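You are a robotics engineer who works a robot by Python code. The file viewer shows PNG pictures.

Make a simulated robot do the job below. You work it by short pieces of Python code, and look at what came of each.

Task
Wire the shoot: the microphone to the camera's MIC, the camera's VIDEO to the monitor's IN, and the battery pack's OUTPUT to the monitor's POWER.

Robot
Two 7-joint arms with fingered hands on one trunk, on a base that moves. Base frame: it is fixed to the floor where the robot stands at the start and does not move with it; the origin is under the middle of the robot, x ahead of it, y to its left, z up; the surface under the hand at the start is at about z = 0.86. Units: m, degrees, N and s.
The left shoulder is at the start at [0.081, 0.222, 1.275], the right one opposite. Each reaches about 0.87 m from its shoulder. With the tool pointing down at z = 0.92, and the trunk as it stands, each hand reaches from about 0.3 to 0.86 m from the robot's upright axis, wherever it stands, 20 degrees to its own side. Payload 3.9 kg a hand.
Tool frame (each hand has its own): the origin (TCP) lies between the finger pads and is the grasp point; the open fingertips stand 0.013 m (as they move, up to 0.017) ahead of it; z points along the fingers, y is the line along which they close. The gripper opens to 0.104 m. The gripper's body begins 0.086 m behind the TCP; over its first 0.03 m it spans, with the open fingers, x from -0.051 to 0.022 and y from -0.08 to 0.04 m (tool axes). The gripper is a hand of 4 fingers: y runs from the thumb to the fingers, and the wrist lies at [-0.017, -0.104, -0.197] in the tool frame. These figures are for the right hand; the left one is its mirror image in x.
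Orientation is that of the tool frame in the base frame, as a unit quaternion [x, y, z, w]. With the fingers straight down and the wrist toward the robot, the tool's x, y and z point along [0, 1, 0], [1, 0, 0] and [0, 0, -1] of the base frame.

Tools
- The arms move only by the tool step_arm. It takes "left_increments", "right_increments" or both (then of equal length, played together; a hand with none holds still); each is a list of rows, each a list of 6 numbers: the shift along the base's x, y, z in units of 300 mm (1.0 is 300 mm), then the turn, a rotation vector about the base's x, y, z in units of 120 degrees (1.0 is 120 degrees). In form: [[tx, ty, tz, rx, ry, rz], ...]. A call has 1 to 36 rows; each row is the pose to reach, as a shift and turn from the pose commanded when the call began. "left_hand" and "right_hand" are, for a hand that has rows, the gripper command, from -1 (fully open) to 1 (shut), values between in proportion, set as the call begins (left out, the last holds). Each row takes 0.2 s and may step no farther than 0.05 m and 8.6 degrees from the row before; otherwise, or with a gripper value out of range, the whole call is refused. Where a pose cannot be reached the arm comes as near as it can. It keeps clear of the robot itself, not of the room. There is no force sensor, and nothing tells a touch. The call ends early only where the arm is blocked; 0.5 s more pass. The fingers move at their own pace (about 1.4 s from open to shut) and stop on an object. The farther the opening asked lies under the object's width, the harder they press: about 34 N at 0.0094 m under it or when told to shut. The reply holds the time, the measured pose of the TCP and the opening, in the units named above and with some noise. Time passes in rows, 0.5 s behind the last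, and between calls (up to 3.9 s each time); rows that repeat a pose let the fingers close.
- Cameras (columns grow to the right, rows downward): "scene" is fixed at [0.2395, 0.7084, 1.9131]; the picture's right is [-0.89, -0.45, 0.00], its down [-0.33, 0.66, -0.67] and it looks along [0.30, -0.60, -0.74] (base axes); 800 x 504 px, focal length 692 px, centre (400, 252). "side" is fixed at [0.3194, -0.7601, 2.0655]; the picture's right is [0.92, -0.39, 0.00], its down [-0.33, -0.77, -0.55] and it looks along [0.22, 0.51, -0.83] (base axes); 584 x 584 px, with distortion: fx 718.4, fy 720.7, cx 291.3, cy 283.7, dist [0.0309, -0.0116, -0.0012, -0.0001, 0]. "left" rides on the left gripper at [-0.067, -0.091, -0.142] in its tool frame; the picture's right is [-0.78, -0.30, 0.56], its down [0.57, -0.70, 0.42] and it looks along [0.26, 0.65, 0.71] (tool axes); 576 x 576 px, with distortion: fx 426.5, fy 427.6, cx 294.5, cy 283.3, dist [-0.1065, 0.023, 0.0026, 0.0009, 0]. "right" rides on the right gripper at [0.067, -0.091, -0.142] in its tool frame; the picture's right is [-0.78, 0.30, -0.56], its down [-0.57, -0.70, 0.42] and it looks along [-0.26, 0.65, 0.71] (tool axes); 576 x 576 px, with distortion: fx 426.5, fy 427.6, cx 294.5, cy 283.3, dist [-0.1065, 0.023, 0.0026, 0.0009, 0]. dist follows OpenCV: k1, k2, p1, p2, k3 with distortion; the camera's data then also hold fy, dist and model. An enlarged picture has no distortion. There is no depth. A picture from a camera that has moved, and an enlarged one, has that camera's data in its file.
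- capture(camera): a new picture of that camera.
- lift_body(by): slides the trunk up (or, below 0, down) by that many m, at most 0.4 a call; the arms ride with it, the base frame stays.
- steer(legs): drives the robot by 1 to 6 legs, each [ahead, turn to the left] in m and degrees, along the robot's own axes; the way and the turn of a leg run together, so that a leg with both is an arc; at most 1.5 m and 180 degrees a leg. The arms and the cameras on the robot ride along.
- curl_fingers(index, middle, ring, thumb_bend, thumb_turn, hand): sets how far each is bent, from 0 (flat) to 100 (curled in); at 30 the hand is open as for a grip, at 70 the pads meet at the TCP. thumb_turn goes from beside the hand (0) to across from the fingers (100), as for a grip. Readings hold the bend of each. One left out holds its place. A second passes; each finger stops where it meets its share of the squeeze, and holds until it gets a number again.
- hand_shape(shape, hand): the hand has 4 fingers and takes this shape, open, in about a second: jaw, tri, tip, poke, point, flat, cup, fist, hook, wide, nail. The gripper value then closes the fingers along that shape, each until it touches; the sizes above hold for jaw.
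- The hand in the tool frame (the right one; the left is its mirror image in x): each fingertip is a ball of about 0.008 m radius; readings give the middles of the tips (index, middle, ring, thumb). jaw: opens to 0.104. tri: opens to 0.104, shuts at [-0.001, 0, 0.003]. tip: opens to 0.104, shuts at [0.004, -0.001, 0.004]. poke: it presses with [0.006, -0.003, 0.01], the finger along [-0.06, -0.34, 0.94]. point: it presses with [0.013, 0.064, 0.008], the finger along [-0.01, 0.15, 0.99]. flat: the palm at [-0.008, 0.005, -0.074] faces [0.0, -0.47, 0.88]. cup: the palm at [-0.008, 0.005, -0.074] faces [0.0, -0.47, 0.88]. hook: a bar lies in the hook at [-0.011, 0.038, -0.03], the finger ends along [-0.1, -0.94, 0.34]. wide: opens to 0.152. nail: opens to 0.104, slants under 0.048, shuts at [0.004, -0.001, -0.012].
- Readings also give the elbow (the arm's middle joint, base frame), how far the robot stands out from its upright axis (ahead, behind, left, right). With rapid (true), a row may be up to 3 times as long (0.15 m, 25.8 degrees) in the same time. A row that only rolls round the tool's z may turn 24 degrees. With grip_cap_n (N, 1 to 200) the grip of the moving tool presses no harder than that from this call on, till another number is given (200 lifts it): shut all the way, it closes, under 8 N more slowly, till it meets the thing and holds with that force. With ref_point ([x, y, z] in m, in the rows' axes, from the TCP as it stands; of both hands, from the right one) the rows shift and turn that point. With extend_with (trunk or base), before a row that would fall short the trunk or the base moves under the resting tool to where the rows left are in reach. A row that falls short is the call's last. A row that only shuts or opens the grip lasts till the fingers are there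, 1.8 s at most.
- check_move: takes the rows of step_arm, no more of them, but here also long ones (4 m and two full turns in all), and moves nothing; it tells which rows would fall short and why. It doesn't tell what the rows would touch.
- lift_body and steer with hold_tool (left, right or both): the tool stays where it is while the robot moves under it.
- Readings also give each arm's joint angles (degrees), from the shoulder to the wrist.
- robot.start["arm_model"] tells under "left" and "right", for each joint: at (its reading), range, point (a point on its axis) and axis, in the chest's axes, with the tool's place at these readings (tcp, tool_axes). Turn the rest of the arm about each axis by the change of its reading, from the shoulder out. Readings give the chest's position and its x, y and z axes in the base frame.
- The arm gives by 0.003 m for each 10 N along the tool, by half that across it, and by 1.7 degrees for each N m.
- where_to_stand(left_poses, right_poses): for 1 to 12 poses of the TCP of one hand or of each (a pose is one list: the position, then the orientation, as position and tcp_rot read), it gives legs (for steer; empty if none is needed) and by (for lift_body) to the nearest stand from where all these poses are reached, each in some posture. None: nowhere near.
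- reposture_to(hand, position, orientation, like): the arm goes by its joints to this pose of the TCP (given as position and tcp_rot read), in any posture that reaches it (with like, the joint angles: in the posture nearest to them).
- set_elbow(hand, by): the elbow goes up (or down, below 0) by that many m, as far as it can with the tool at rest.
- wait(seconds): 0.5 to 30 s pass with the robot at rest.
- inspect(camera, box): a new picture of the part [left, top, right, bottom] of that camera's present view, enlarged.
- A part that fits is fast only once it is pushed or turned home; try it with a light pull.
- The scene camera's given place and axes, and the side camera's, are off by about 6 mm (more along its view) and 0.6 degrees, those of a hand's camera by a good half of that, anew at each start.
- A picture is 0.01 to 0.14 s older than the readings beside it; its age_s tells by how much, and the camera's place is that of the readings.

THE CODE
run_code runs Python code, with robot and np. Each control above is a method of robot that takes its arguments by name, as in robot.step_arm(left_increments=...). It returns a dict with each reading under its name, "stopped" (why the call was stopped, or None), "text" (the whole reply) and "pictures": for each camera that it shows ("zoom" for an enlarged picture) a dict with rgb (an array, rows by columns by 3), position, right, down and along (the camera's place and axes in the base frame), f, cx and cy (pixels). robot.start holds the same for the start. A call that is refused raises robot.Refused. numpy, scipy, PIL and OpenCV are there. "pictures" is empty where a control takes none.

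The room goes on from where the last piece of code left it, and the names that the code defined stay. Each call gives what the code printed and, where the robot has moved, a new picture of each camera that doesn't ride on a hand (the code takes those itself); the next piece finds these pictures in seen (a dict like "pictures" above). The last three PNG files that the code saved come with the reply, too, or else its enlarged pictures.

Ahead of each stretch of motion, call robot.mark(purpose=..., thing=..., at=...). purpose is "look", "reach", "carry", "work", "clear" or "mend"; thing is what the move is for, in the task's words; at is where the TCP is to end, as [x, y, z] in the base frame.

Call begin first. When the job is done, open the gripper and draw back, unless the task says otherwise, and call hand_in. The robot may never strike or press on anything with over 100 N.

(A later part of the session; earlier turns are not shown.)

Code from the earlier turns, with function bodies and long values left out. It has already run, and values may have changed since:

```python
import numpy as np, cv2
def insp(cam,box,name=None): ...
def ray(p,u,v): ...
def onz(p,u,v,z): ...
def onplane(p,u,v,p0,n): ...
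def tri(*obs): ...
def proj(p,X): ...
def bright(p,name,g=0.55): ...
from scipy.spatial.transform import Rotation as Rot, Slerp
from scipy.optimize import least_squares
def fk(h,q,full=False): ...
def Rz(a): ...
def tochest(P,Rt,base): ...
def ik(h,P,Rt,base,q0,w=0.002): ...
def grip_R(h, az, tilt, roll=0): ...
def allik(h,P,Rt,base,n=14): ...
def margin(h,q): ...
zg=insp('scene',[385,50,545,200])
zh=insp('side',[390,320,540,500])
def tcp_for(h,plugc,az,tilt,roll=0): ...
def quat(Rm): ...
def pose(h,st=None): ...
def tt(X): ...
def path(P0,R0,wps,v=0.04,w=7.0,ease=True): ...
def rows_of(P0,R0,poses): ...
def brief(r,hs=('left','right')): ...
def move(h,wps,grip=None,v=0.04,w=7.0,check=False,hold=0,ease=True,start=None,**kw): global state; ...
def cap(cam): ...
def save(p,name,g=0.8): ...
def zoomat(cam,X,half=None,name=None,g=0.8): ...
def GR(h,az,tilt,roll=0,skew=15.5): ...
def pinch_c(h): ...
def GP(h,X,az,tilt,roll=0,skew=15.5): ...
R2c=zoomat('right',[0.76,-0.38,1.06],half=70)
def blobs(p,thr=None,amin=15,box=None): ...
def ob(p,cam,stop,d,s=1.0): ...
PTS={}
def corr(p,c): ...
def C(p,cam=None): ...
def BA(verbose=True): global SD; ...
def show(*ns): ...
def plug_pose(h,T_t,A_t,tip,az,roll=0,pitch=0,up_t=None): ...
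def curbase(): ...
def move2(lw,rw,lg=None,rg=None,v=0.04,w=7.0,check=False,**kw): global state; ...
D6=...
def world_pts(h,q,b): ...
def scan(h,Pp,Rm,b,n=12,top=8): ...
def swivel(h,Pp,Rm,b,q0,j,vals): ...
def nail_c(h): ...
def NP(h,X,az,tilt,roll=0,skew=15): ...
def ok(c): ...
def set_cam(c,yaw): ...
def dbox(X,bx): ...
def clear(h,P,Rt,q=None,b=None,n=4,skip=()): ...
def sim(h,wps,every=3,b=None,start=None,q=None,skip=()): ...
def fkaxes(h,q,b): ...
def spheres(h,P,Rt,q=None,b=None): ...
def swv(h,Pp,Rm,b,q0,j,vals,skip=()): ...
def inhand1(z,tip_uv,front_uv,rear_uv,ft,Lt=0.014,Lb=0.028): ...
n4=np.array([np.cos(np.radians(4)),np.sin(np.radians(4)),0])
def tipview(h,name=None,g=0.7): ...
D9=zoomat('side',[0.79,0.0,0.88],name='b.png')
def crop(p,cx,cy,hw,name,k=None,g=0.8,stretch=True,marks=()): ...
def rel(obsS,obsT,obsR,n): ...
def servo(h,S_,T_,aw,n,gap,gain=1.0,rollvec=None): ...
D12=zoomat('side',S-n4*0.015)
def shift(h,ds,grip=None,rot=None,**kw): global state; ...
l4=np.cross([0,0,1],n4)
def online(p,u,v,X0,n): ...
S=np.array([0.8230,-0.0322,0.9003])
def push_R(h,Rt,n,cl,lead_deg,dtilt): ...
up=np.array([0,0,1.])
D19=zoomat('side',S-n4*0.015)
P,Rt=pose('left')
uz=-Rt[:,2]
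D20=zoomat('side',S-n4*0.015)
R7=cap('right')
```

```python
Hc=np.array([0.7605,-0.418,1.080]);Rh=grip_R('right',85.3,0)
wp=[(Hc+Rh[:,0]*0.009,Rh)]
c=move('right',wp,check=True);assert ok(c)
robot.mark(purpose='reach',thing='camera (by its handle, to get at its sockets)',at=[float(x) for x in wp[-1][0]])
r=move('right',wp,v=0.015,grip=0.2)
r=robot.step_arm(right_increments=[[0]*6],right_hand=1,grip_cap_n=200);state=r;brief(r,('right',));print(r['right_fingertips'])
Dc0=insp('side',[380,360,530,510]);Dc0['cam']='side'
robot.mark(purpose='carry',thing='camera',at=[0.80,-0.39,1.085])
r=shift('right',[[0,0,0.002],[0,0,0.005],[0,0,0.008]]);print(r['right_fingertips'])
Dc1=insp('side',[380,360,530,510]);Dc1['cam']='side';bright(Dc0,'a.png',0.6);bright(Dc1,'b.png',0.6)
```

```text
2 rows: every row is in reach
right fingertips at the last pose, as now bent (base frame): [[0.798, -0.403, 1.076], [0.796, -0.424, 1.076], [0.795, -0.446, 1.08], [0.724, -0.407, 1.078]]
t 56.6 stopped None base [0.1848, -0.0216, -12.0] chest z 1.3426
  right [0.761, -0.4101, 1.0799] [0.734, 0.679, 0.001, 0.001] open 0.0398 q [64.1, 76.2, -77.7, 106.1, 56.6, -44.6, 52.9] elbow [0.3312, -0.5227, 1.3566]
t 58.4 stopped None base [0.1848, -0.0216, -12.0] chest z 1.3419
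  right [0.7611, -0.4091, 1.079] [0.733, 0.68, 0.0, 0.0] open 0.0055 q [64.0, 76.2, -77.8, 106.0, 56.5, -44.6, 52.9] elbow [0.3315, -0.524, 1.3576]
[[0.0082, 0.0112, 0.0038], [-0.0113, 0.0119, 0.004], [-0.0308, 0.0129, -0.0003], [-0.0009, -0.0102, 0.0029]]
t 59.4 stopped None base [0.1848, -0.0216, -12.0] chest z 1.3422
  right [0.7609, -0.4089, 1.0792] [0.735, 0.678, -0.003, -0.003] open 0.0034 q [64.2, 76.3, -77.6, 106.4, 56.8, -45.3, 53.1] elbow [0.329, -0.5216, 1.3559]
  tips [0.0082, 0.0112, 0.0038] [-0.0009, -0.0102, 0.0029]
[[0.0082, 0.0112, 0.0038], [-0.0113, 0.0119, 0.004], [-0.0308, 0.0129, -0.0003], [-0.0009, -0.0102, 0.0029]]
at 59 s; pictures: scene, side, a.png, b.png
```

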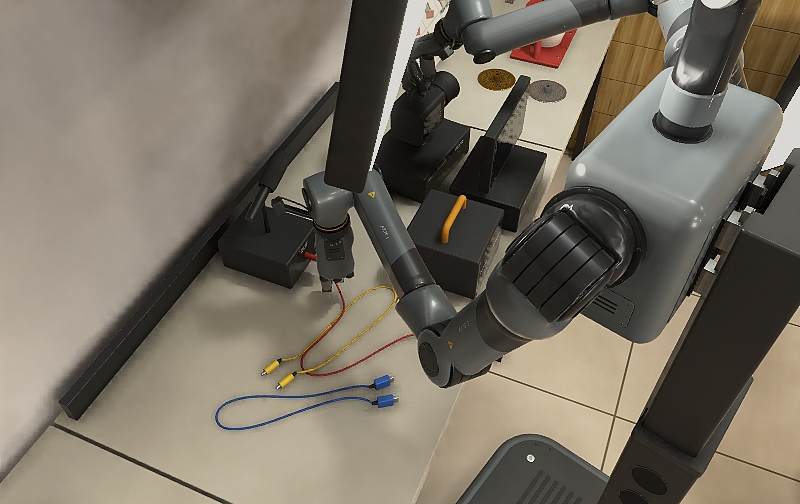

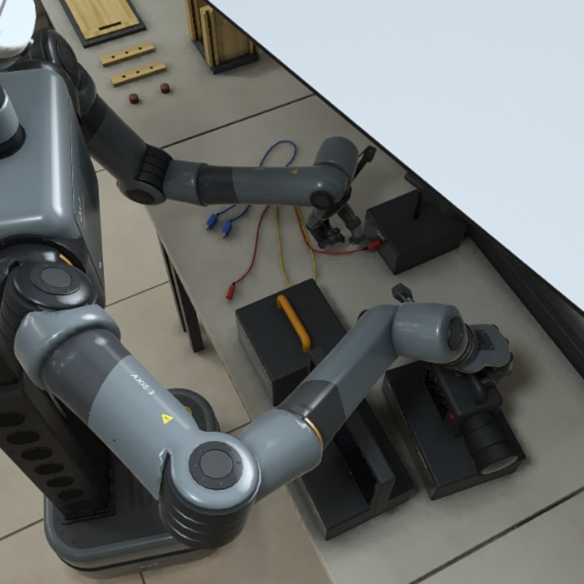

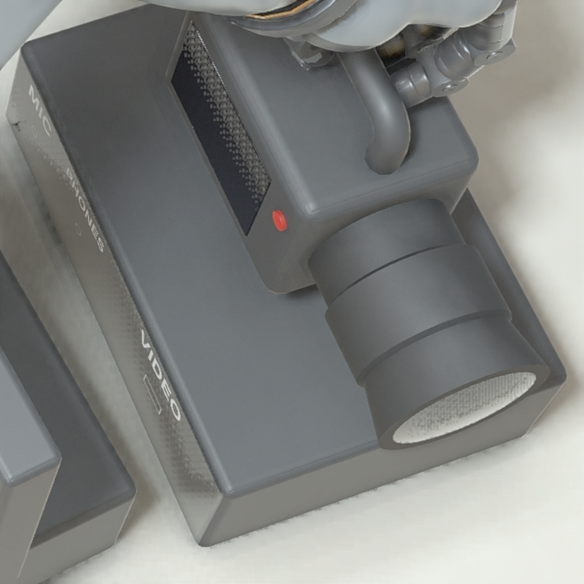

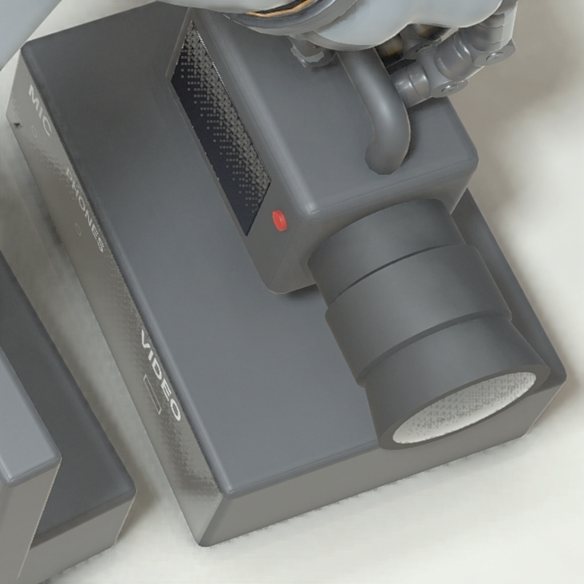

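```python
r=shift('right',[[0.002,0,0],[0.004,0,0],[0.006,0,0]]);print(r['right_fingertips'])
Dc2=insp('side',[380,360,530,510]);Dc2['cam']='side';bright(Dc2,'a.png',0.6)
def shiftpx(a,b,box):
    x0,y0,x1,y1=box;A=cv2.cvtColor(a['rgb'],cv2.COLOR_RGB2GRAY)[y0:y1,x0:x1].astype(np.float32);B=cv2.cvtColor(b['rgb'],cv2.COLOR_RGB2GRAY)[y0:y1,x0:x1].astype(np.float32)
    return cv2.phaseCorrelate(A,B,cv2.createHanningWindow(A.shape[::-1],cv2.CV_32F))
for D in(Dc1,Dc2): print(shiftpx(Dc0,D,(370,330,570,470)),shiftpx(Dc0,D,(120,310,210,440)),shiftpx(Dc0,D,(240,180,330,260)))
```

```text
t 60.5 stopped None base [0.1847, -0.0216, -12.1] chest z 1.3428
  right [0.7645, -0.4093, 1.0801] [0.736, 0.677, -0.002, -0.004] open 0.0033 q [64.4, 75.4, -77.5, 105.3, 57.3, -45.5, 52.6] elbow [0.334, -0.5221, 1.3542]
  tips [0.0087, 0.0099, 0.0037] [-0.0009, -0.0113, 0.0026]
[[0.0087, 0.0099, 0.0037], [-0.0116, 0.0116, 0.0041], [-0.0308, 0.0129, -0.0003], [-0.0009, -0.0113, 0.0026]]
((-0.0028503790450571387, 0.01014347655900849), 0.8906441240840488) ((-0.023166067790349132, 0.5453580220175667), 0.9681122239038287) ((0.08205985991405385, 0.0011759526278254384), 0.7853275603718228)
((0.2494383558685911, -0.09864607872923159), 0.5293287008338504) ((1.4503249743473887, -0.7340879705836585), 1.0026424423657327) ((3.1648423864322837, -1.9920319578671908), 0.8551425986819797)
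at 60 s; pictures: scene, side, a.png
```

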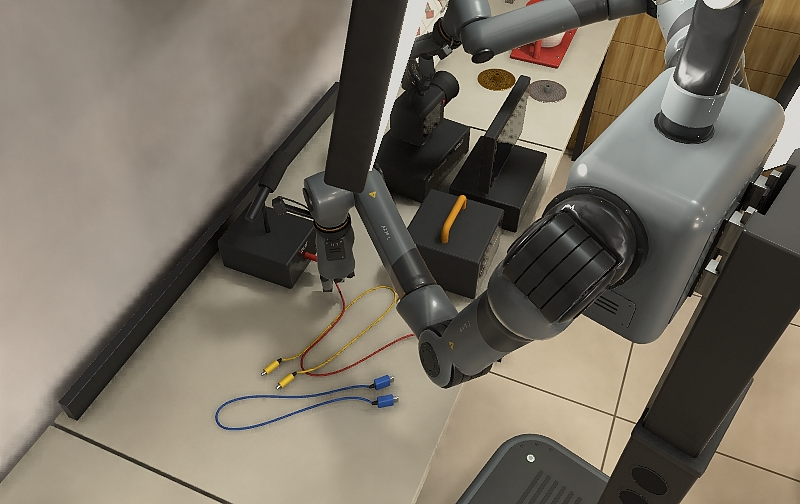

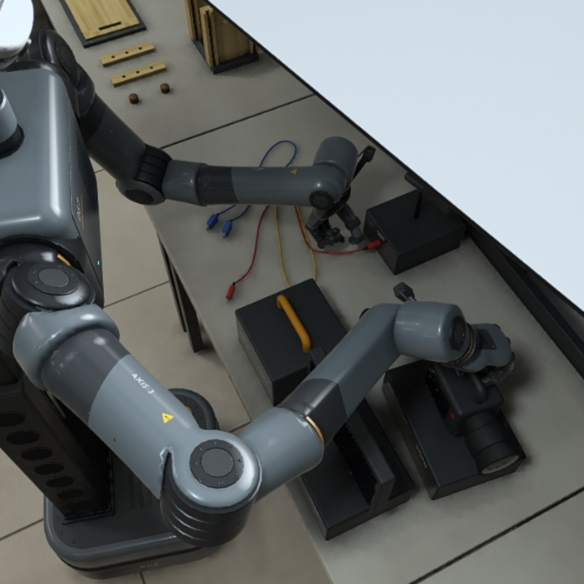

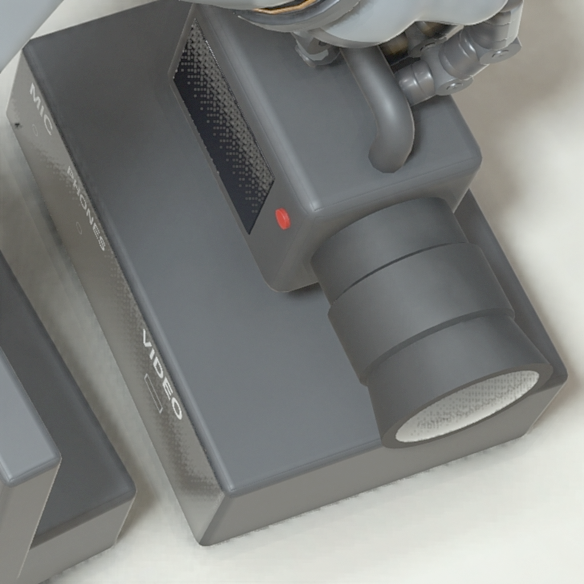

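```python
r=shift('right',[[-0.003,0,0.001],[-0.005,0,0.003],[-0.005,0,0.005]]);print(r['right_fingertips'])
Dc3=insp('side',[380,360,530,510]);Dc3['cam']='side';bright(Dc3,'a.png',0.6)
for D in(Dc3,): print(shiftpx(Dc0,D,(370,330,570,470)),shiftpx(Dc0,D,(120,310,210,440)),shiftpx(Dc0,D,(240,180,330,260)))
```

```text
t 61.4 stopped None base [0.1849, -0.0217, -12.0] chest z 1.3417
  right [0.7623, -0.4098, 1.0793] [0.734, 0.679, -0.004, -0.006] open 0.0032 q [64.2, 76.3, -77.4, 106.3, 57.4, -45.6, 52.7] elbow [0.3259, -0.5233, 1.3564]
  tips [0.0073, 0.0112, 0.0032] [-0.0009, -0.0113, 0.0026]
[[0.0073, 0.0112, 0.0032], [-0.0116, 0.0126, 0.0036], [-0.0308, 0.0129, -0.0003], [-0.0009, -0.0113, 0.0026]]
((-0.019607003579380944, -0.042903833311740414), 0.8574620968765683) ((-0.10062054704945922, 0.5406522088845236), 0.9840953660501864) ((0.1039755752631848, 0.07948922255670254), 0.7905423800150554)
at 61 s; pictures: scene, side, a.png
```

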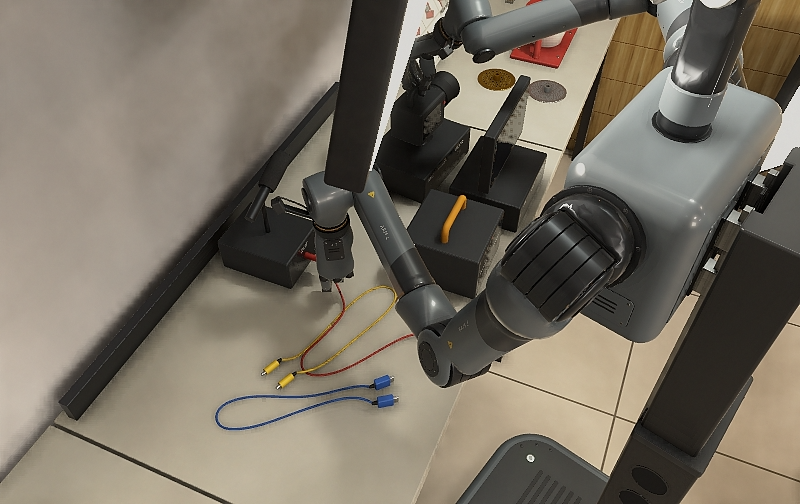

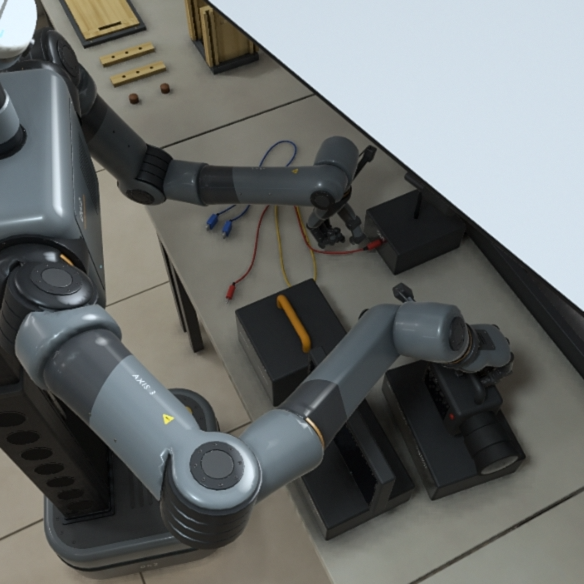

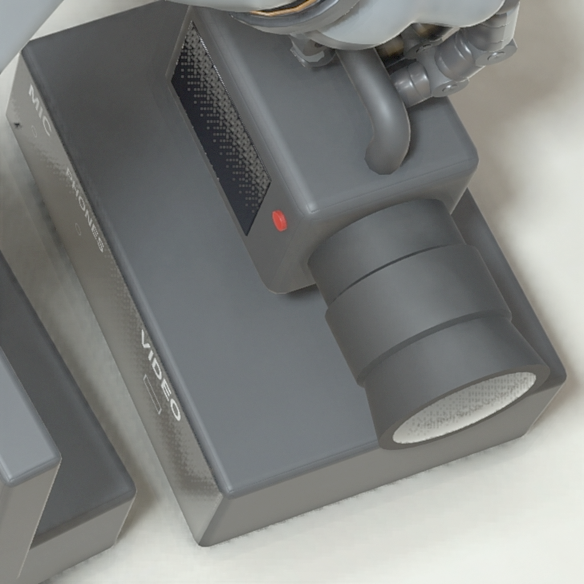

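```python
for k in range(2):
    r=shift('right',[[0,0,0.002],[0,0,0.0035]]);print(r['right_fingertips'])
    Dc4=insp('side',[380,360,530,510]);Dc4['cam']='side';bright(Dc4,'a.png',0.6)
    sh=[shiftpx(Dc0,Dc4,bx)[0] for bx in((370,330,570,470),(120,310,210,440),(240,180,330,260))];print(np.round(sh,2).tolist())
    if np.abs(sh[2]).max()>0.8 or r['stopped']: break
```

```text
t 62.0 stopped None base [0.1848, -0.0216, -12.0] chest z 1.3429
  right [0.7621, -0.4099, 1.0796] [0.734, 0.679, -0.005, -0.008] open 0.0027 q [64.4, 76.4, -77.3, 106.4, 58.1, -45.7, 52.2] elbow [0.3297, -0.5198, 1.357]
  tips [0.0073, 0.0112, 0.0032] [-0.0012, -0.0099, 0.0036]
[[0.0073, 0.0112, 0.0032], [-0.0116, 0.0126, 0.0036], [-0.0308, 0.0129, -0.0003], [-0.0012, -0.0099, 0.0036]]
[[-0.06, -0.03], [-0.08, 0.57], [0.11, 0.08]]
t 62.7 stopped None base [0.1848, -0.0216, -12.0] chest z 1.3422
  right [0.7624, -0.4111, 1.0802] [0.735, 0.677, -0.006, -0.01] open 0.0026 q [64.6, 76.5, -77.2, 106.4, 58.5, -46.0, 51.9] elbow [0.3288, -0.5232, 1.358]
  tips [0.0073, 0.0112, 0.0032] [-0.0011, -0.0117, 0.0025]
[[0.0073, 0.0112, 0.0032], [-0.0116, 0.0126, 0.0036], [-0.0308, 0.0129, -0.0003], [-0.0011, -0.0117, 0.0025]]
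[[0.89, 2.02], [0.54, 1.02], [1.2, 1.8]]
at 63 s; pictures: scene, side, a.png
```

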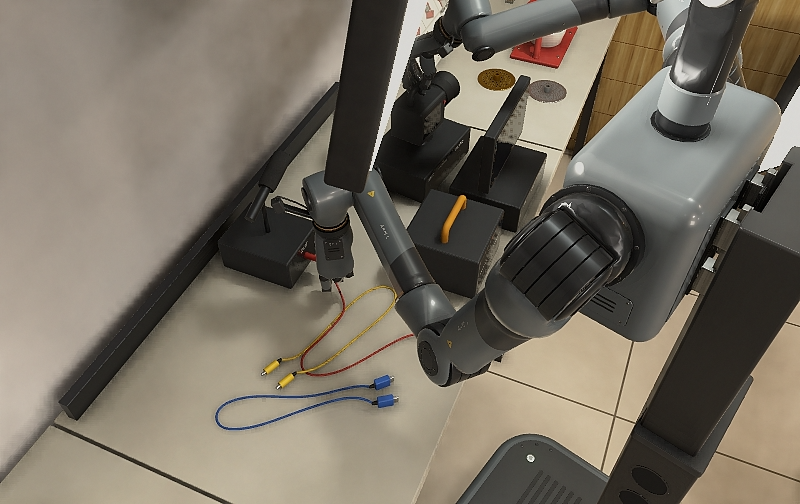

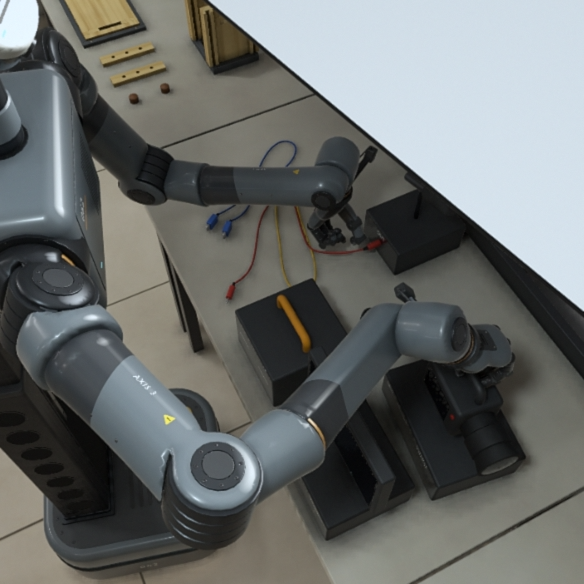

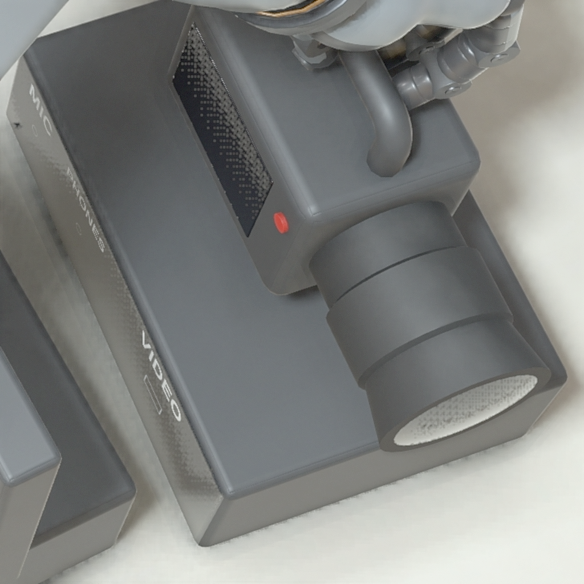

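```python
r=shift('right',[[0,0.0005,0.002],[0,0.001,0.004]]);print(r['right_fingertips'])
Dc5=insp('side',[380,360,530,510]);Dc5['cam']='side';bright(Dc5,'a.png',0.6)
print(np.round([shiftpx(Dc0,Dc5,bx)[0] for bx in((370,330,570,470),(120,310,210,440),(240,180,330,260),(0,60,100,160),(170,470,270,570))],2).tolist())
Sc5=zoomat('scene',[0.76,-0.32,0.89],name='b.png',g=0.6)
```

```text
t 63.4 stopped None base [0.1848, -0.0216, -12.1] chest z 1.3433
  right [0.7632, -0.4146, 1.0838] [0.735, 0.677, -0.005, -0.01] open 0.0028 q [64.8, 76.6, -77.0, 106.5, 58.8, -46.3, 51.9] elbow [0.3251, -0.5227, 1.361]
  tips [0.0073, 0.0112, 0.0032] [-0.0011, -0.0117, 0.0025]
[[0.0073, 0.0112, 0.0032], [-0.0111, 0.0123, 0.0044], [-0.0308, 0.0129, -0.0003], [-0.0011, -0.0117, 0.0025]]
[[11.71, -0.86], [1.3, -5.56], [6.1, 1.39], [7.51, -10.53], [-1.83, -6.36]]
at 63 s; pictures: scene, side, a.png, b.png
```

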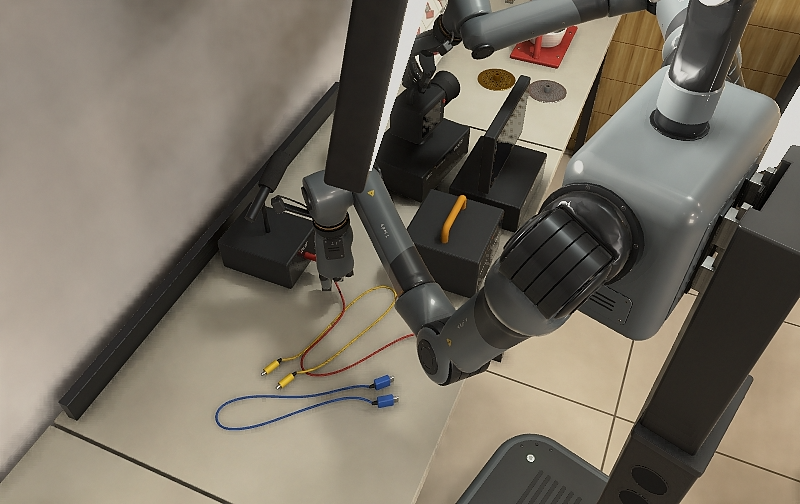

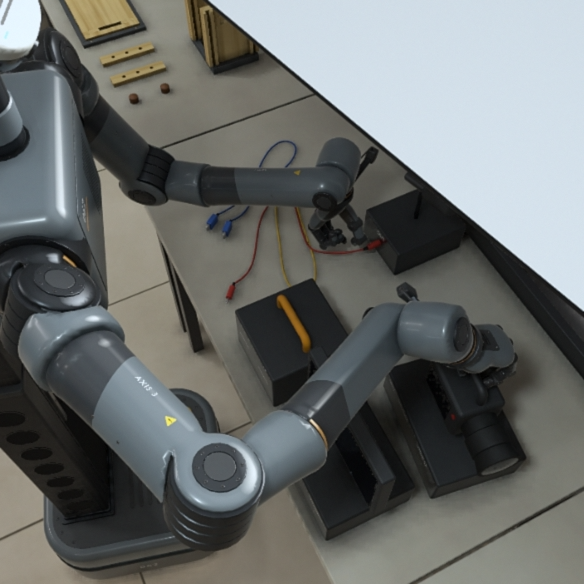

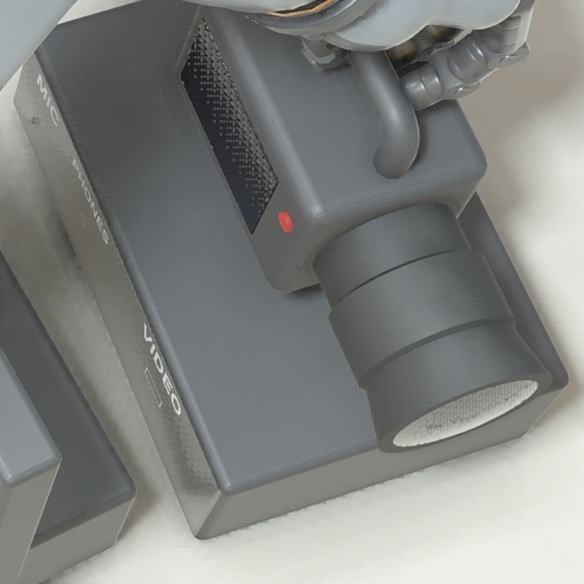

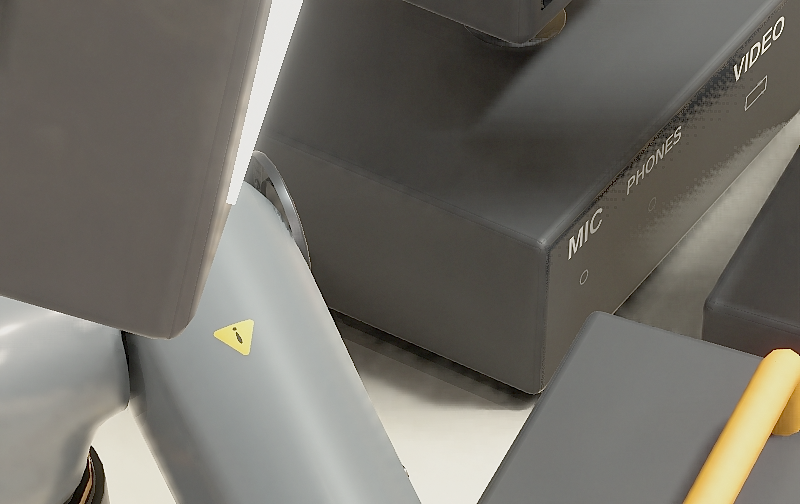

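```python
CAM0=(np.array([0.7605,-0.4185]),-4.6)
def cam_sock(c,yaw,which):
    l={'MIC':0.080,'VIDEO':-0.049}[which];n=np.array([np.cos(np.radians(yaw)),np.sin(np.radians(yaw)),0]);lt=np.cross([0,0,1],n)
    return np.r_[c,0.899]-n*0.0775+lt*l,n
def best(h,Pp,Rm,b,q0,j=2,vals=(-30,-50,-70,-90,-110),skip=('table',)):
    Pc,Rc=tochest(Pp,Rm,b);q=np.array(q0,float);out=[]
    for v in vals:
        def f(x):
            qq=np.insert(x,j,v);p,r=fk(h,qq);return np.r_[p-Pc,0.2*Rot.from_matrix(r@Rc.T).as_rotvec()]
        s=least_squares(f,np.delete(q,j),max_nfev=25);q=np.insert(s.x,j,v)
        if np.linalg.norm(s.fun)<0.002:
            cl_=[x for x in clear(h,Pp,Rm,q,b,8,skip) if x[1] not in('idxpip','thumb','ringpip')][0]
            out.append((v,int(margin(h,q)),cl_,int(q[3]),int(q[5]),int(q[6])))
    return out
b=curbase()
for c,yaw in[((0.81,-0.39),-90),((0.85,-0.36),-90),((0.83,-0.36),-105),((0.86,-0.37),-70)]:
    set_cam(c,yaw);print(c,yaw)
    for zc in(1.27,):
        bb=(b[0],b[1],b[2],zc)
        X,n=cam_sock(np.array(c),yaw,'VIDEO');print('  V',best('left',*GP('left',X-n*0.025,yaw,25,0,12),bb,[30,10,-40,80,0,-70,80]))
        X,n=cam_sock(np.array(c),yaw,'MIC');print('  M',best('left',*NP('left',X-n*0.02,yaw,21,0,14),bb,[30,10,-40,80,0,-70,80]))
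```

```text
(0.81, -0.39) -90
  V [(-30, 5, (0.001, 'fore0.70', 'bath'), 66, -65, 78), (-50, 21, (-0.005, 'fore0.85', 'bath'), 71, -69, 95), (-70, 34, (-0.01, 'j6', 'bath'), 76, -67, 112), (-90, 41, (-0.008, 'j6', 'bath'), 79, -60, 129), (-110, 27, (-0.001, 'j6', 'bath'), 81, -50, 144)]
  M []
(0.85, -0.36) -90
  V [(-30, 12, (0.001, 'fore0.70', 'bath'), 66, -64, 77), (-50, 27, (0.01, 'fore0.70', 'bath'), 70, -66, 93), (-70, 39, (0.023, 'j6', 'bath'), 74, -62, 110), (-90, 45, (0.024, 'j6', 'bat'), 77, -55, 125), (-110, 31, (0.025, 'j6', 'bat'), 79, -46, 140)]
  M []
(0.83, -0.36) -105
  V [(-30, 18, (0.025, 'fore0.70', 'bath'), 68, -61, 59), (-50, 33, (0.044, 'fore0.70', 'bath'), 72, -58, 76), (-70, 44, (0.036, 'j6', 'bat'), 75, -51, 92), (-90, 49, (0.032, 'j6', 'bat'), 77, -42, 108), (-110, 37, (0.033, 'j6', 'bat'), 77, -32, 124)]
  M []
(0.86, -0.37) -70
  V [(-30, 1, (-0.006, 'fore0.85', 'bath'), 54, -72, 103), (-50, 14, (-0.008, 'fore0.85', 'bath'), 59, -77, 115), (-70, 25, (-0.011, 'j6', 'bath'), 64, -77, 129), (-90, 28, (-0.012, 'j6', 'bath'), 68, -72, 143), (-110, 16, (-0.007, 'j6', 'bath'), 71, -62, 155)]
  M []
at 63 s; pictures: none, as the robot has not moved
```

```python
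P,Rt=pose('right');grab=Hc+Rh[:,0]*0.009   # TCP when the camera stood at CAM0
def cam_tcp(c,yaw,z):
    d=Rz(yaw-CAM0[1]);p=np.r_[c,0]+d@np.r_[grab[:2]-CAM0[0],0];p[2]=z;return p,d
for c,yaw in[((0.805,-0.325),-98),((0.81,-0.34),-98),((0.80,-0.31),-92)]:
    set_cam(c,yaw);print(c,yaw)
    p,d=cam_tcp(np.array(c),yaw,P[2]);pm,dm=cam_tcp(np.array([0.803,-0.40]),-25,P[2])
    cm=move('right',[(pm,dm@Rt),(p,d@Rt)],check=True)
    sim('right',[(pm,dm@Rt),(p,d@Rt)],every=30,skip=('cam','camb','camh','lens'))
    for hd,zc in((-12,1.2),(-32,1.30)):
        bb=(b[0],b[1],hd,zc)
        X,n=cam_sock(np.array(c),yaw,'VIDEO');print('  V',hd,best('left',*GP('left',X-n*0.025,yaw,25,0,12),bb,[30,10,-40,80,0,-70,80],vals=(-40,-60,-90)))
        X,n=cam_sock(np.array(c),yaw,'MIC');print('  M',hd,best('left',*NP('left',X-n*0.02,yaw,21,-10,14),bb,[40,10,-40,50,0,-70,80],vals=(-40,-60,-90)))
```

```text
(0.805, -0.325) -98
15 rows: every row is in reach
right fingertips at the last pose, as now bent (base frame): [[0.82, -0.333, 1.101], [0.801, -0.331, 1.099], [0.781, -0.329, 1.104], [0.814, -0.309, 1.102]]
0 [ 65  73 -77 104  57 -48  55] 0.0 elb [ 0.34 -0.52  1.35] [(0.108, 'j6', 'scr'), (0.114, 'fore0.85', 'scr'), (0.129, 'fore0.70', 'scr')]
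14 [  76   30  -74   66   58 -107  134] 0.0 elb [ 0.49 -0.37  1.31] [(0.139, 'elbow', 'scr'), (0.141, 'fore0.50', 'scr'), (0.142, 'fore0.25', 'scr')]
  V -12 [(-40, 30, (0.003, 'fore0.85', 'bath'), 92, -77, 76), (-60, 43, (0.011, 'j6', 'bath'), 96, -71, 97), (-90, 44, (0.017, 'j6', 'bath'), 99, -56, 121)]
  M -12 [(-40, 21, (0.01, 'hcam', 'camb'), 33, -63, 66), (-60, 28, (0.01, 'hcam', 'camb'), 38, -59, 73), (-90, 34, (0.01, 'hcam', 'camb'), 43, -50, 81)]
  V -32 [(-40, 42, (0.012, 'j6', 'bath'), 101, -65, 94), (-60, 39, (0.013, 'j6', 'bath'), 104, -60, 114), (-90, 35, (0.025, 'j6', 'bat'), 105, -52, 136)]
  M -32 [(-40, 50, (0.01, 'hcam', 'camb'), 63, -62, 79), (-60, 59, (0.01, 'hcam', 'camb'), 66, -55, 89), (-90, 57, (0.01, 'hcam', 'camb'), 68, -43, 102)]
(0.81, -0.34) -98
15 rows: every row is in reach
right fingertips at the last pose, as now bent (base frame): [[0.825, -0.348, 1.101], [0.806, -0.346, 1.099], [0.786, -0.344, 1.104], [0.819, -0.324, 1.102]]
0 [ 65  73 -77 104  57 -48  55] 0.0 elb [ 0.34 -0.52  1.35] [(0.107, 'j6', 'scr'), (0.114, 'fore0.85', 'scr'), (0.129, 'fore0.70', 'scr')]
14 [  76   31  -75   64   58 -106  132] 0.0 elb [ 0.49 -0.37  1.31] [(0.14, 'elbow', 'scr'), (0.142, 'fore0.50', 'scr'), (0.143, 'fore0.25', 'scr')]
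  V -12 [(-40, 28, (0.004, 'fore0.85', 'bath'), 88, -76, 76), (-60, 44, (0.015, 'j6', 'bath'), 92, -70, 97), (-90, 47, (0.018, 'j6', 'bath'), 96, -56, 121)]
  M -12 [(-60, 16, (0.01, 'hcam', 'camb'), 18, -54, 66), (-90, 19, (0.01, 'hcam', 'camb'), 21, -50, 69)]
  V -32 [(-40, 45, (0.015, 'j6', 'bath'), 98, -65, 94), (-60, 42, (0.015, 'j6', 'bath'), 101, -60, 113), (-90, 36, (0.024, 'j6', 'bat'), 103, -52, 135)]
  M -32 [(-40, 47, (0.01, 'hcam', 'camb'), 57, -60, 78), (-60, 56, (0.01, 'hcam', 'camb'), 61, -55, 88), (-90, 57, (0.01, 'hcam', 'camb'), 63, -43, 100)]
(0.8, -0.31) -92
14 rows: every row is in reach
right fingertips at the last pose, as now bent (base frame): [[0.816, -0.316, 1.101], [0.797, -0.316, 1.099], [0.777, -0.316, 1.104], [0.808, -0.293, 1.102]]
0 [ 65  73 -77 103  57 -48  55] 0.0 elb [ 0.34 -0.52  1.35] [(0.108, 'j6', 'scr'), (0.114, 'fore0.85', 'scr'), (0.129, 'fore0.70', 'scr')]
13 [  75   32  -75   72   57 -107  132] 0.0 elb [ 0.49 -0.38  1.31] [(0.137, 'fore0.50', 'scr'), (0.14, 'elbow', 'scr'), (0.142, 'fore0.25', 'scr')]
  V -12 [(-40, 28, (-0.009, 'fore0.85', 'bath'), 96, -81, 80), (-60, 37, (-0.007, 'j6', 'bath'), 100, -77, 103), (-90, 39, (0.001, 'j6', 'bath'), 104, -63, 129)]
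  M -12 [(-40, 27, (0.01, 'hcam', 'camb'), 52, -71, 76), (-60, 37, (0.01, 'hcam', 'camb'), 56, -66, 86), (-90, 44, (0.01, 'hcam', 'camb'), 60, -53, 97)]
  V -32 [(-40, 38, (-0.006, 'j6', 'bath'), 105, -70, 100), (-60, 36, (-0.005, 'j6', 'bath'), 107, -66, 121), (-90, 29, (0.014, 'j6', 'bath'), 109, -59, 142)]
  M -32 [(-40, 48, (0.01, 'hcam', 'camb'), 72, -66, 88), (-60, 55, (0.01, 'hcam', 'camb'), 75, -59, 100), (-90, 57, (0.01, 'hcam', 'camb'), 78, -47, 114)]
at 63 s; pictures: scene, side
```

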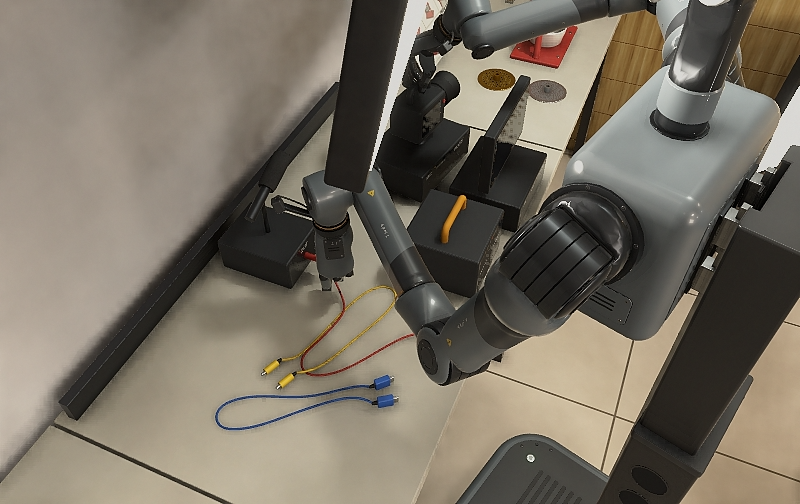

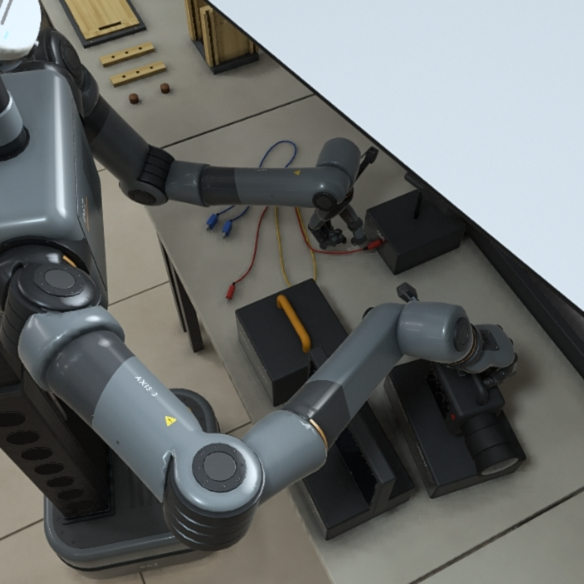

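```python
CT=(np.array([0.815,-0.32]),-100)
P,Rt=pose('right');z_=P[2]+0.004
wp=[]
for c_,y_ in[((0.785,-0.414),-11),((0.808,-0.385),-42),(CT[0],CT[1])]:
    p,d=cam_tcp(np.array(c_),y_,z_);wp.append((p,d@Rt))
c=move('right',wp,v=0.014,w=6,check=True);assert ok(c)
robot.mark(purpose='carry',thing='camera (turn its sockets to the open side)',at=[float(x) for x in wp[-1][0]])
r=move('right',wp,v=0.014,w=6);print(r['right_fingertips'],wp[-1][0])
Sx=zoomat('scene',[0.82,-0.25,0.9],half=90,name='a.png',g=0.6)
```

```text
18 rows: every row is in reach
right fingertips at the last pose, as now bent (base frame): [[0.829, -0.328, 1.105], [0.81, -0.326, 1.103], [0.791, -0.323, 1.108], [0.824, -0.305, 1.106]]
t 67.4 stopped None base [0.1848, -0.0216, -12.0] chest z 1.3463
  right [0.8241, -0.3159, 1.1084] [0.996, -0.088, 0.0, -0.002] open 0.0001 q [78.4, 26.1, -73.6, 59.2, 57.8, -109.7, 132.6] elbow [0.4981, -0.3396, 1.3211]
[[0.007, 0.0058, 0.0043], [-0.0106, 0.0061, 0.0044], [-0.0298, 0.0037, 0.001], [-0.0016, 0.0025, 0.0003]] [ 0.8244 -0.3216  1.0878]
at 67 s; pictures: scene, side, a.png
```

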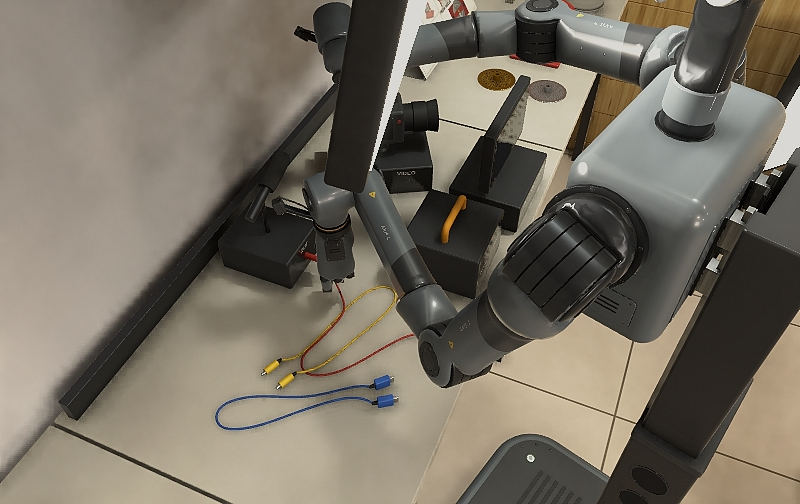

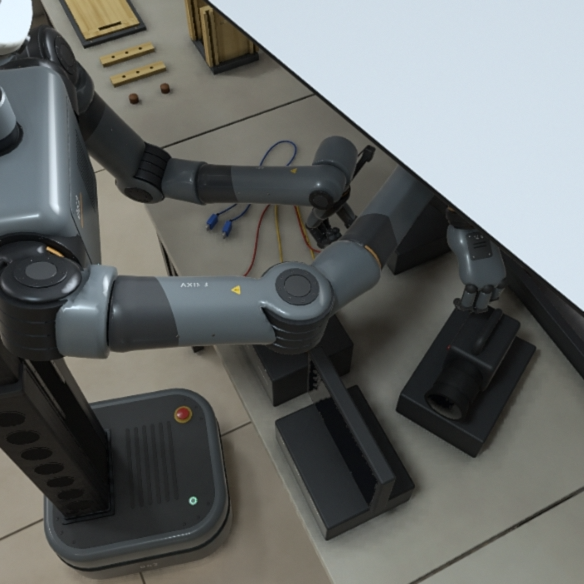

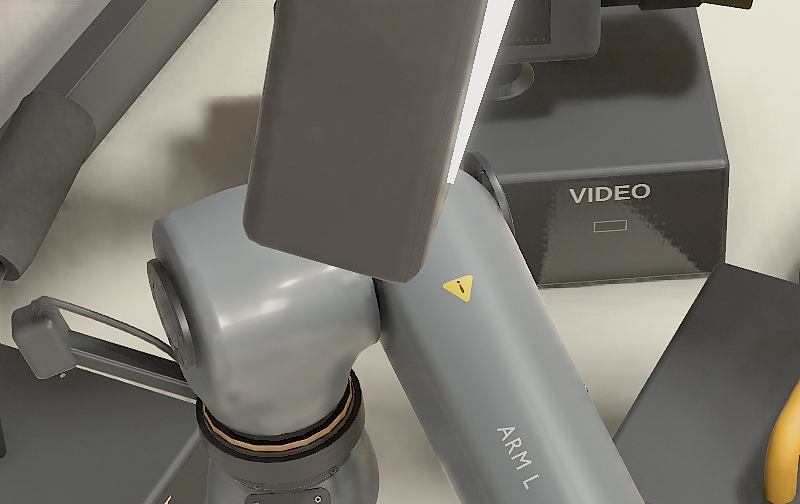

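```python
Dx=insp('side',[385,295,555,465]);Dx['cam']='side';bright(Dx,'a.png',0.6)
Rx=cap('right');save(Rx,'b.png',0.6);Rx['cam']='right'
Sy=zoomat('scene',[0.76,-0.33,0.97],name='c.png',g=0.6)
```

```text
at 67 s; pictures: a.png, b.png, c.png
```

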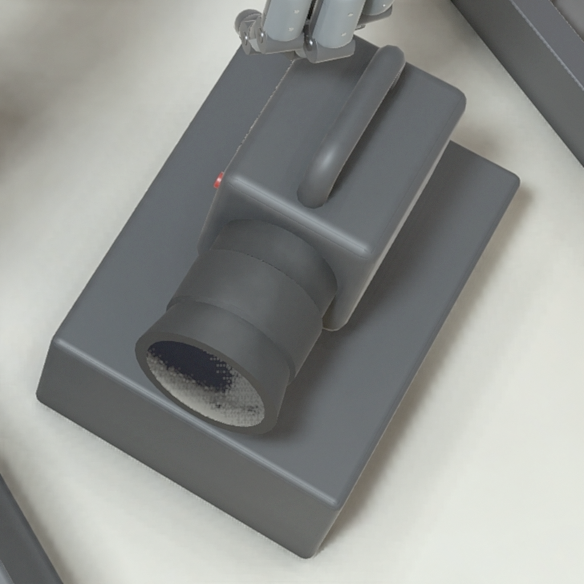

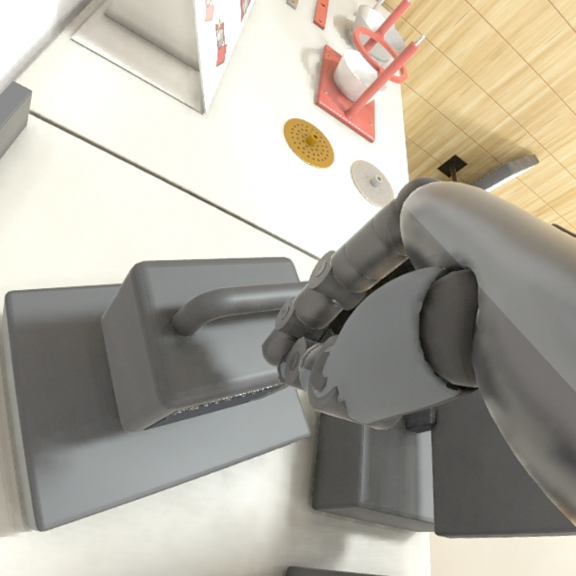

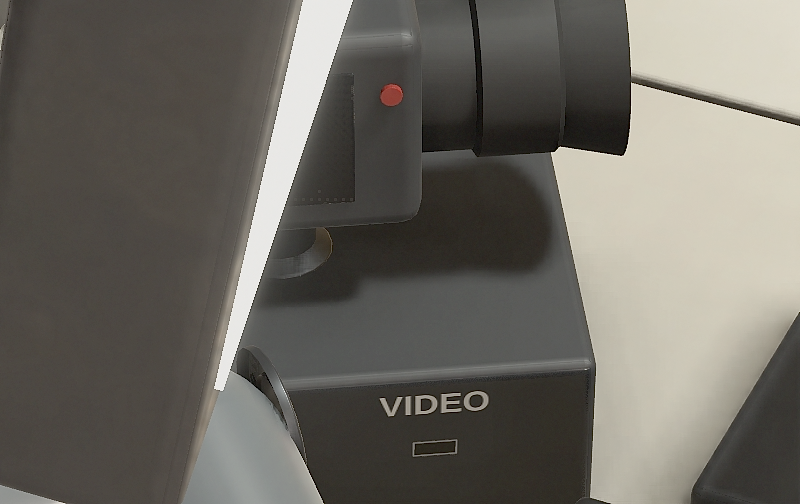

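```python
cA=tri((C(Dx),55,340),(C(Sy),592,361),(C(Rx),309,436));cB=tri((C(Dx),338,503),(C(Rx),291,260));cC=tri((C(Dx),518,178),(C(Rx),7,293));cD=onz(C(Rx),42,528,0.933)
print(cA,cB,cC,cD)
zt=0.934;A_=onz(C(Dx),55,340,zt);B_=onz(C(Dx),338,503,zt);C_=onz(C(Dx),518,178,zt);print(A_,B_,C_)
cen=(A_+C_)[:2]/2;yaw=np.degrees(np.arctan2(*(C_-B_)[1::-1]))-90;print(cen,yaw,np.degrees(np.arctan2(*(B_-A_)[1::-1])))
set_cam(cen,yaw);b=curbase()
for hd,zc in((-12,1.2),(-12,1.34),(-32,1.30)):
    bb=(b[0],b[1],hd,zc)
    X,n=cam_sock(cen,yaw,'VIDEO');print(X)
    for th in(15,25): print('  V',hd,zc,th,best('left',*GP('left',X-n*0.025,yaw,th,0,12),bb,[30,10,-40,80,0,-70,80],vals=(-40,-70,-100)))
    X,n=cam_sock(cen,yaw,'MIC');print('  M',hd,zc,best('left',*NP('left',X-n*0.02,yaw,21,-30,14),bb,[40,10,-40,50,0,-70,80],vals=(-40,-70,-100)))
```

```text
(array([ 0.6947, -0.3552,  0.9334]), [0.0013, 0.0006, 0.0014]) (array([ 0.7655, -0.4934,  0.9694]), [0.0004, 0.0004]) (array([ 0.959 , -0.3692,  0.9334]), [0.0001, 0.0001]) [ 0.8742 -0.2401  0.933 ]
[ 0.6954 -0.3564  0.934 ] [ 0.7802 -0.4849  0.934 ] [ 0.9588 -0.3694  0.934 ]
[ 0.8271 -0.3629] -57.11355340095341 -56.59016102788301
[ 0.7439 -0.3244  0.899 ]
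  V -12 1.2 15 [(-40, 0, (-0.049, 'j6', 'scr'), 51, -99, 116), (-70, 13, (-0.055, 'j6', 'scr'), 62, -101, 136), (-100, 18, (-0.044, 'j6', 'scr'), 68, -84, 153)]
  V -12 1.2 25 [(-40, 0, (-0.049, 'j6', 'scr'), 61, -93, 117), (-70, 16, (-0.034, 'j6', 'scr'), 72, -98, 142), (-100, 7, (-0.018, 'wrist', 'scr'), 79, -82, 164)]
  M -12 1.2 [(-40, 23, (0.027, 'hcam', 'camb'), 47, -86, 113), (-70, 35, (0.027, 'hcam', 'camb'), 53, -75, 123), (-100, 37, (0.027, 'hcam', 'camb'), 54, -61, 125)]
[ 0.7439 -0.3244  0.899 ]
  V -12 1.34 15 [(-40, -7, (-0.054, 'j6', 'scr'), 17, -75, 128), (-70, 1, (-0.055, 'j6', 'scr'), 28, -79, 134), (-100, 8, (-0.052, 'j6', 'scr'), 38, -77, 146)]
  V -12 1.34 25 [(-40, -2, (-0.045, 'j6', 'scr'), 37, -73, 130), (-70, 10, (-0.034, 'j6', 'scr'), 46, -79, 142), (-100, 12, (-0.018, 'wrist', 'scr'), 54, -75, 159)]
  M -12 1.34 []
[ 0.7439 -0.3244  0.899 ]
  V -32 1.3 15 [(-40, 14, (-0.052, 'j6', 'scr'), 69, -100, 124), (-70, 13, (-0.05, 'j6', 'scr'), 78, -101, 147), (-100, 5, (-0.031, 'j6', 'scr'), 84, -87, 166)]
  V -32 1.3 25 [(-40, 21, (-0.045, 'j6', 'scr'), 76, -93, 128), (-70, 17, (-0.02, 'j6', 'scr'), 84, -96, 154), (-100, -3, (-0.018, 'wrist', 'scr'), 90, -85, 175)]
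  M -32 1.3 [(-40, 33, (0.027, 'hcam', 'camb'), 72, -81, 123), (-70, 36, (0.027, 'hcam', 'camb'), 76, -68, 135), (-100, 29, (0.027, 'hcam', 'camb'), 77, -52, 142)]
at 67 s; pictures: none, as the robot has not moved
```

```python
p1=tri((C(Rx),183,323),(C(Dx),392,78));print('post1',p1,onz(C(Rx),183,323,1.0565),'post2',onz(C(Dx),312,196,1.0565))
p1=onz(C(Rx),183,323,1.0565);p2=onz(C(Dx),312,196,1.0565);hc=(p1+p2)/2;print(hc,cen)
CAM1=(np.array([0.8265,-0.3635]),-57.0)
Rh1=grip_R('right',90+CAM1[1],0);g1=np.r_[CAM1[0],1.0715]+Rh1[:,0]*0.008
wp=[(g1+[0,0,0.036],Rh1),(g1,Rh1)]
c=move('right',wp,check=True);assert ok(c)
robot.mark(purpose='mend',thing='camera handle',at=[float(x) for x in g1])
r=move('right',wp,v=0.018,w=7.5,grip=0.25)
Ry=cap('right');save(Ry,'a.png',0.6);Dy=zoomat('side',g1,name='b.png',g=0.6)
```

```text
post1 (array([ 0.8629, -0.342 ,  1.0569]), [0.0023, 0.0023]) [ 0.8611 -0.3406  1.0565] post2 [ 0.7973 -0.3828  1.0565]
[ 0.8292 -0.3617  1.0565] [ 0.8271 -0.3629]
9 rows: every row is in reach
right fingertips at the last pose, as now bent (base frame): [[0.842, -0.36, 1.068], [0.827, -0.37, 1.068], [0.81, -0.379, 1.071], [0.832, -0.362, 1.072]]
t 69.5 stopped None base [0.1848, -0.0216, -12.0] chest z 1.3432
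  right [0.8324, -0.3584, 1.0698] [0.959, 0.282, 0.0, 0.001] open 0.0374 q [72.1, 45.8, -79.8, 82.7, 47.6, -82.6, 103.7] elbow [0.4492, -0.4333, 1.3163]
at 70 s; pictures: scene, side, a.png, b.png
```

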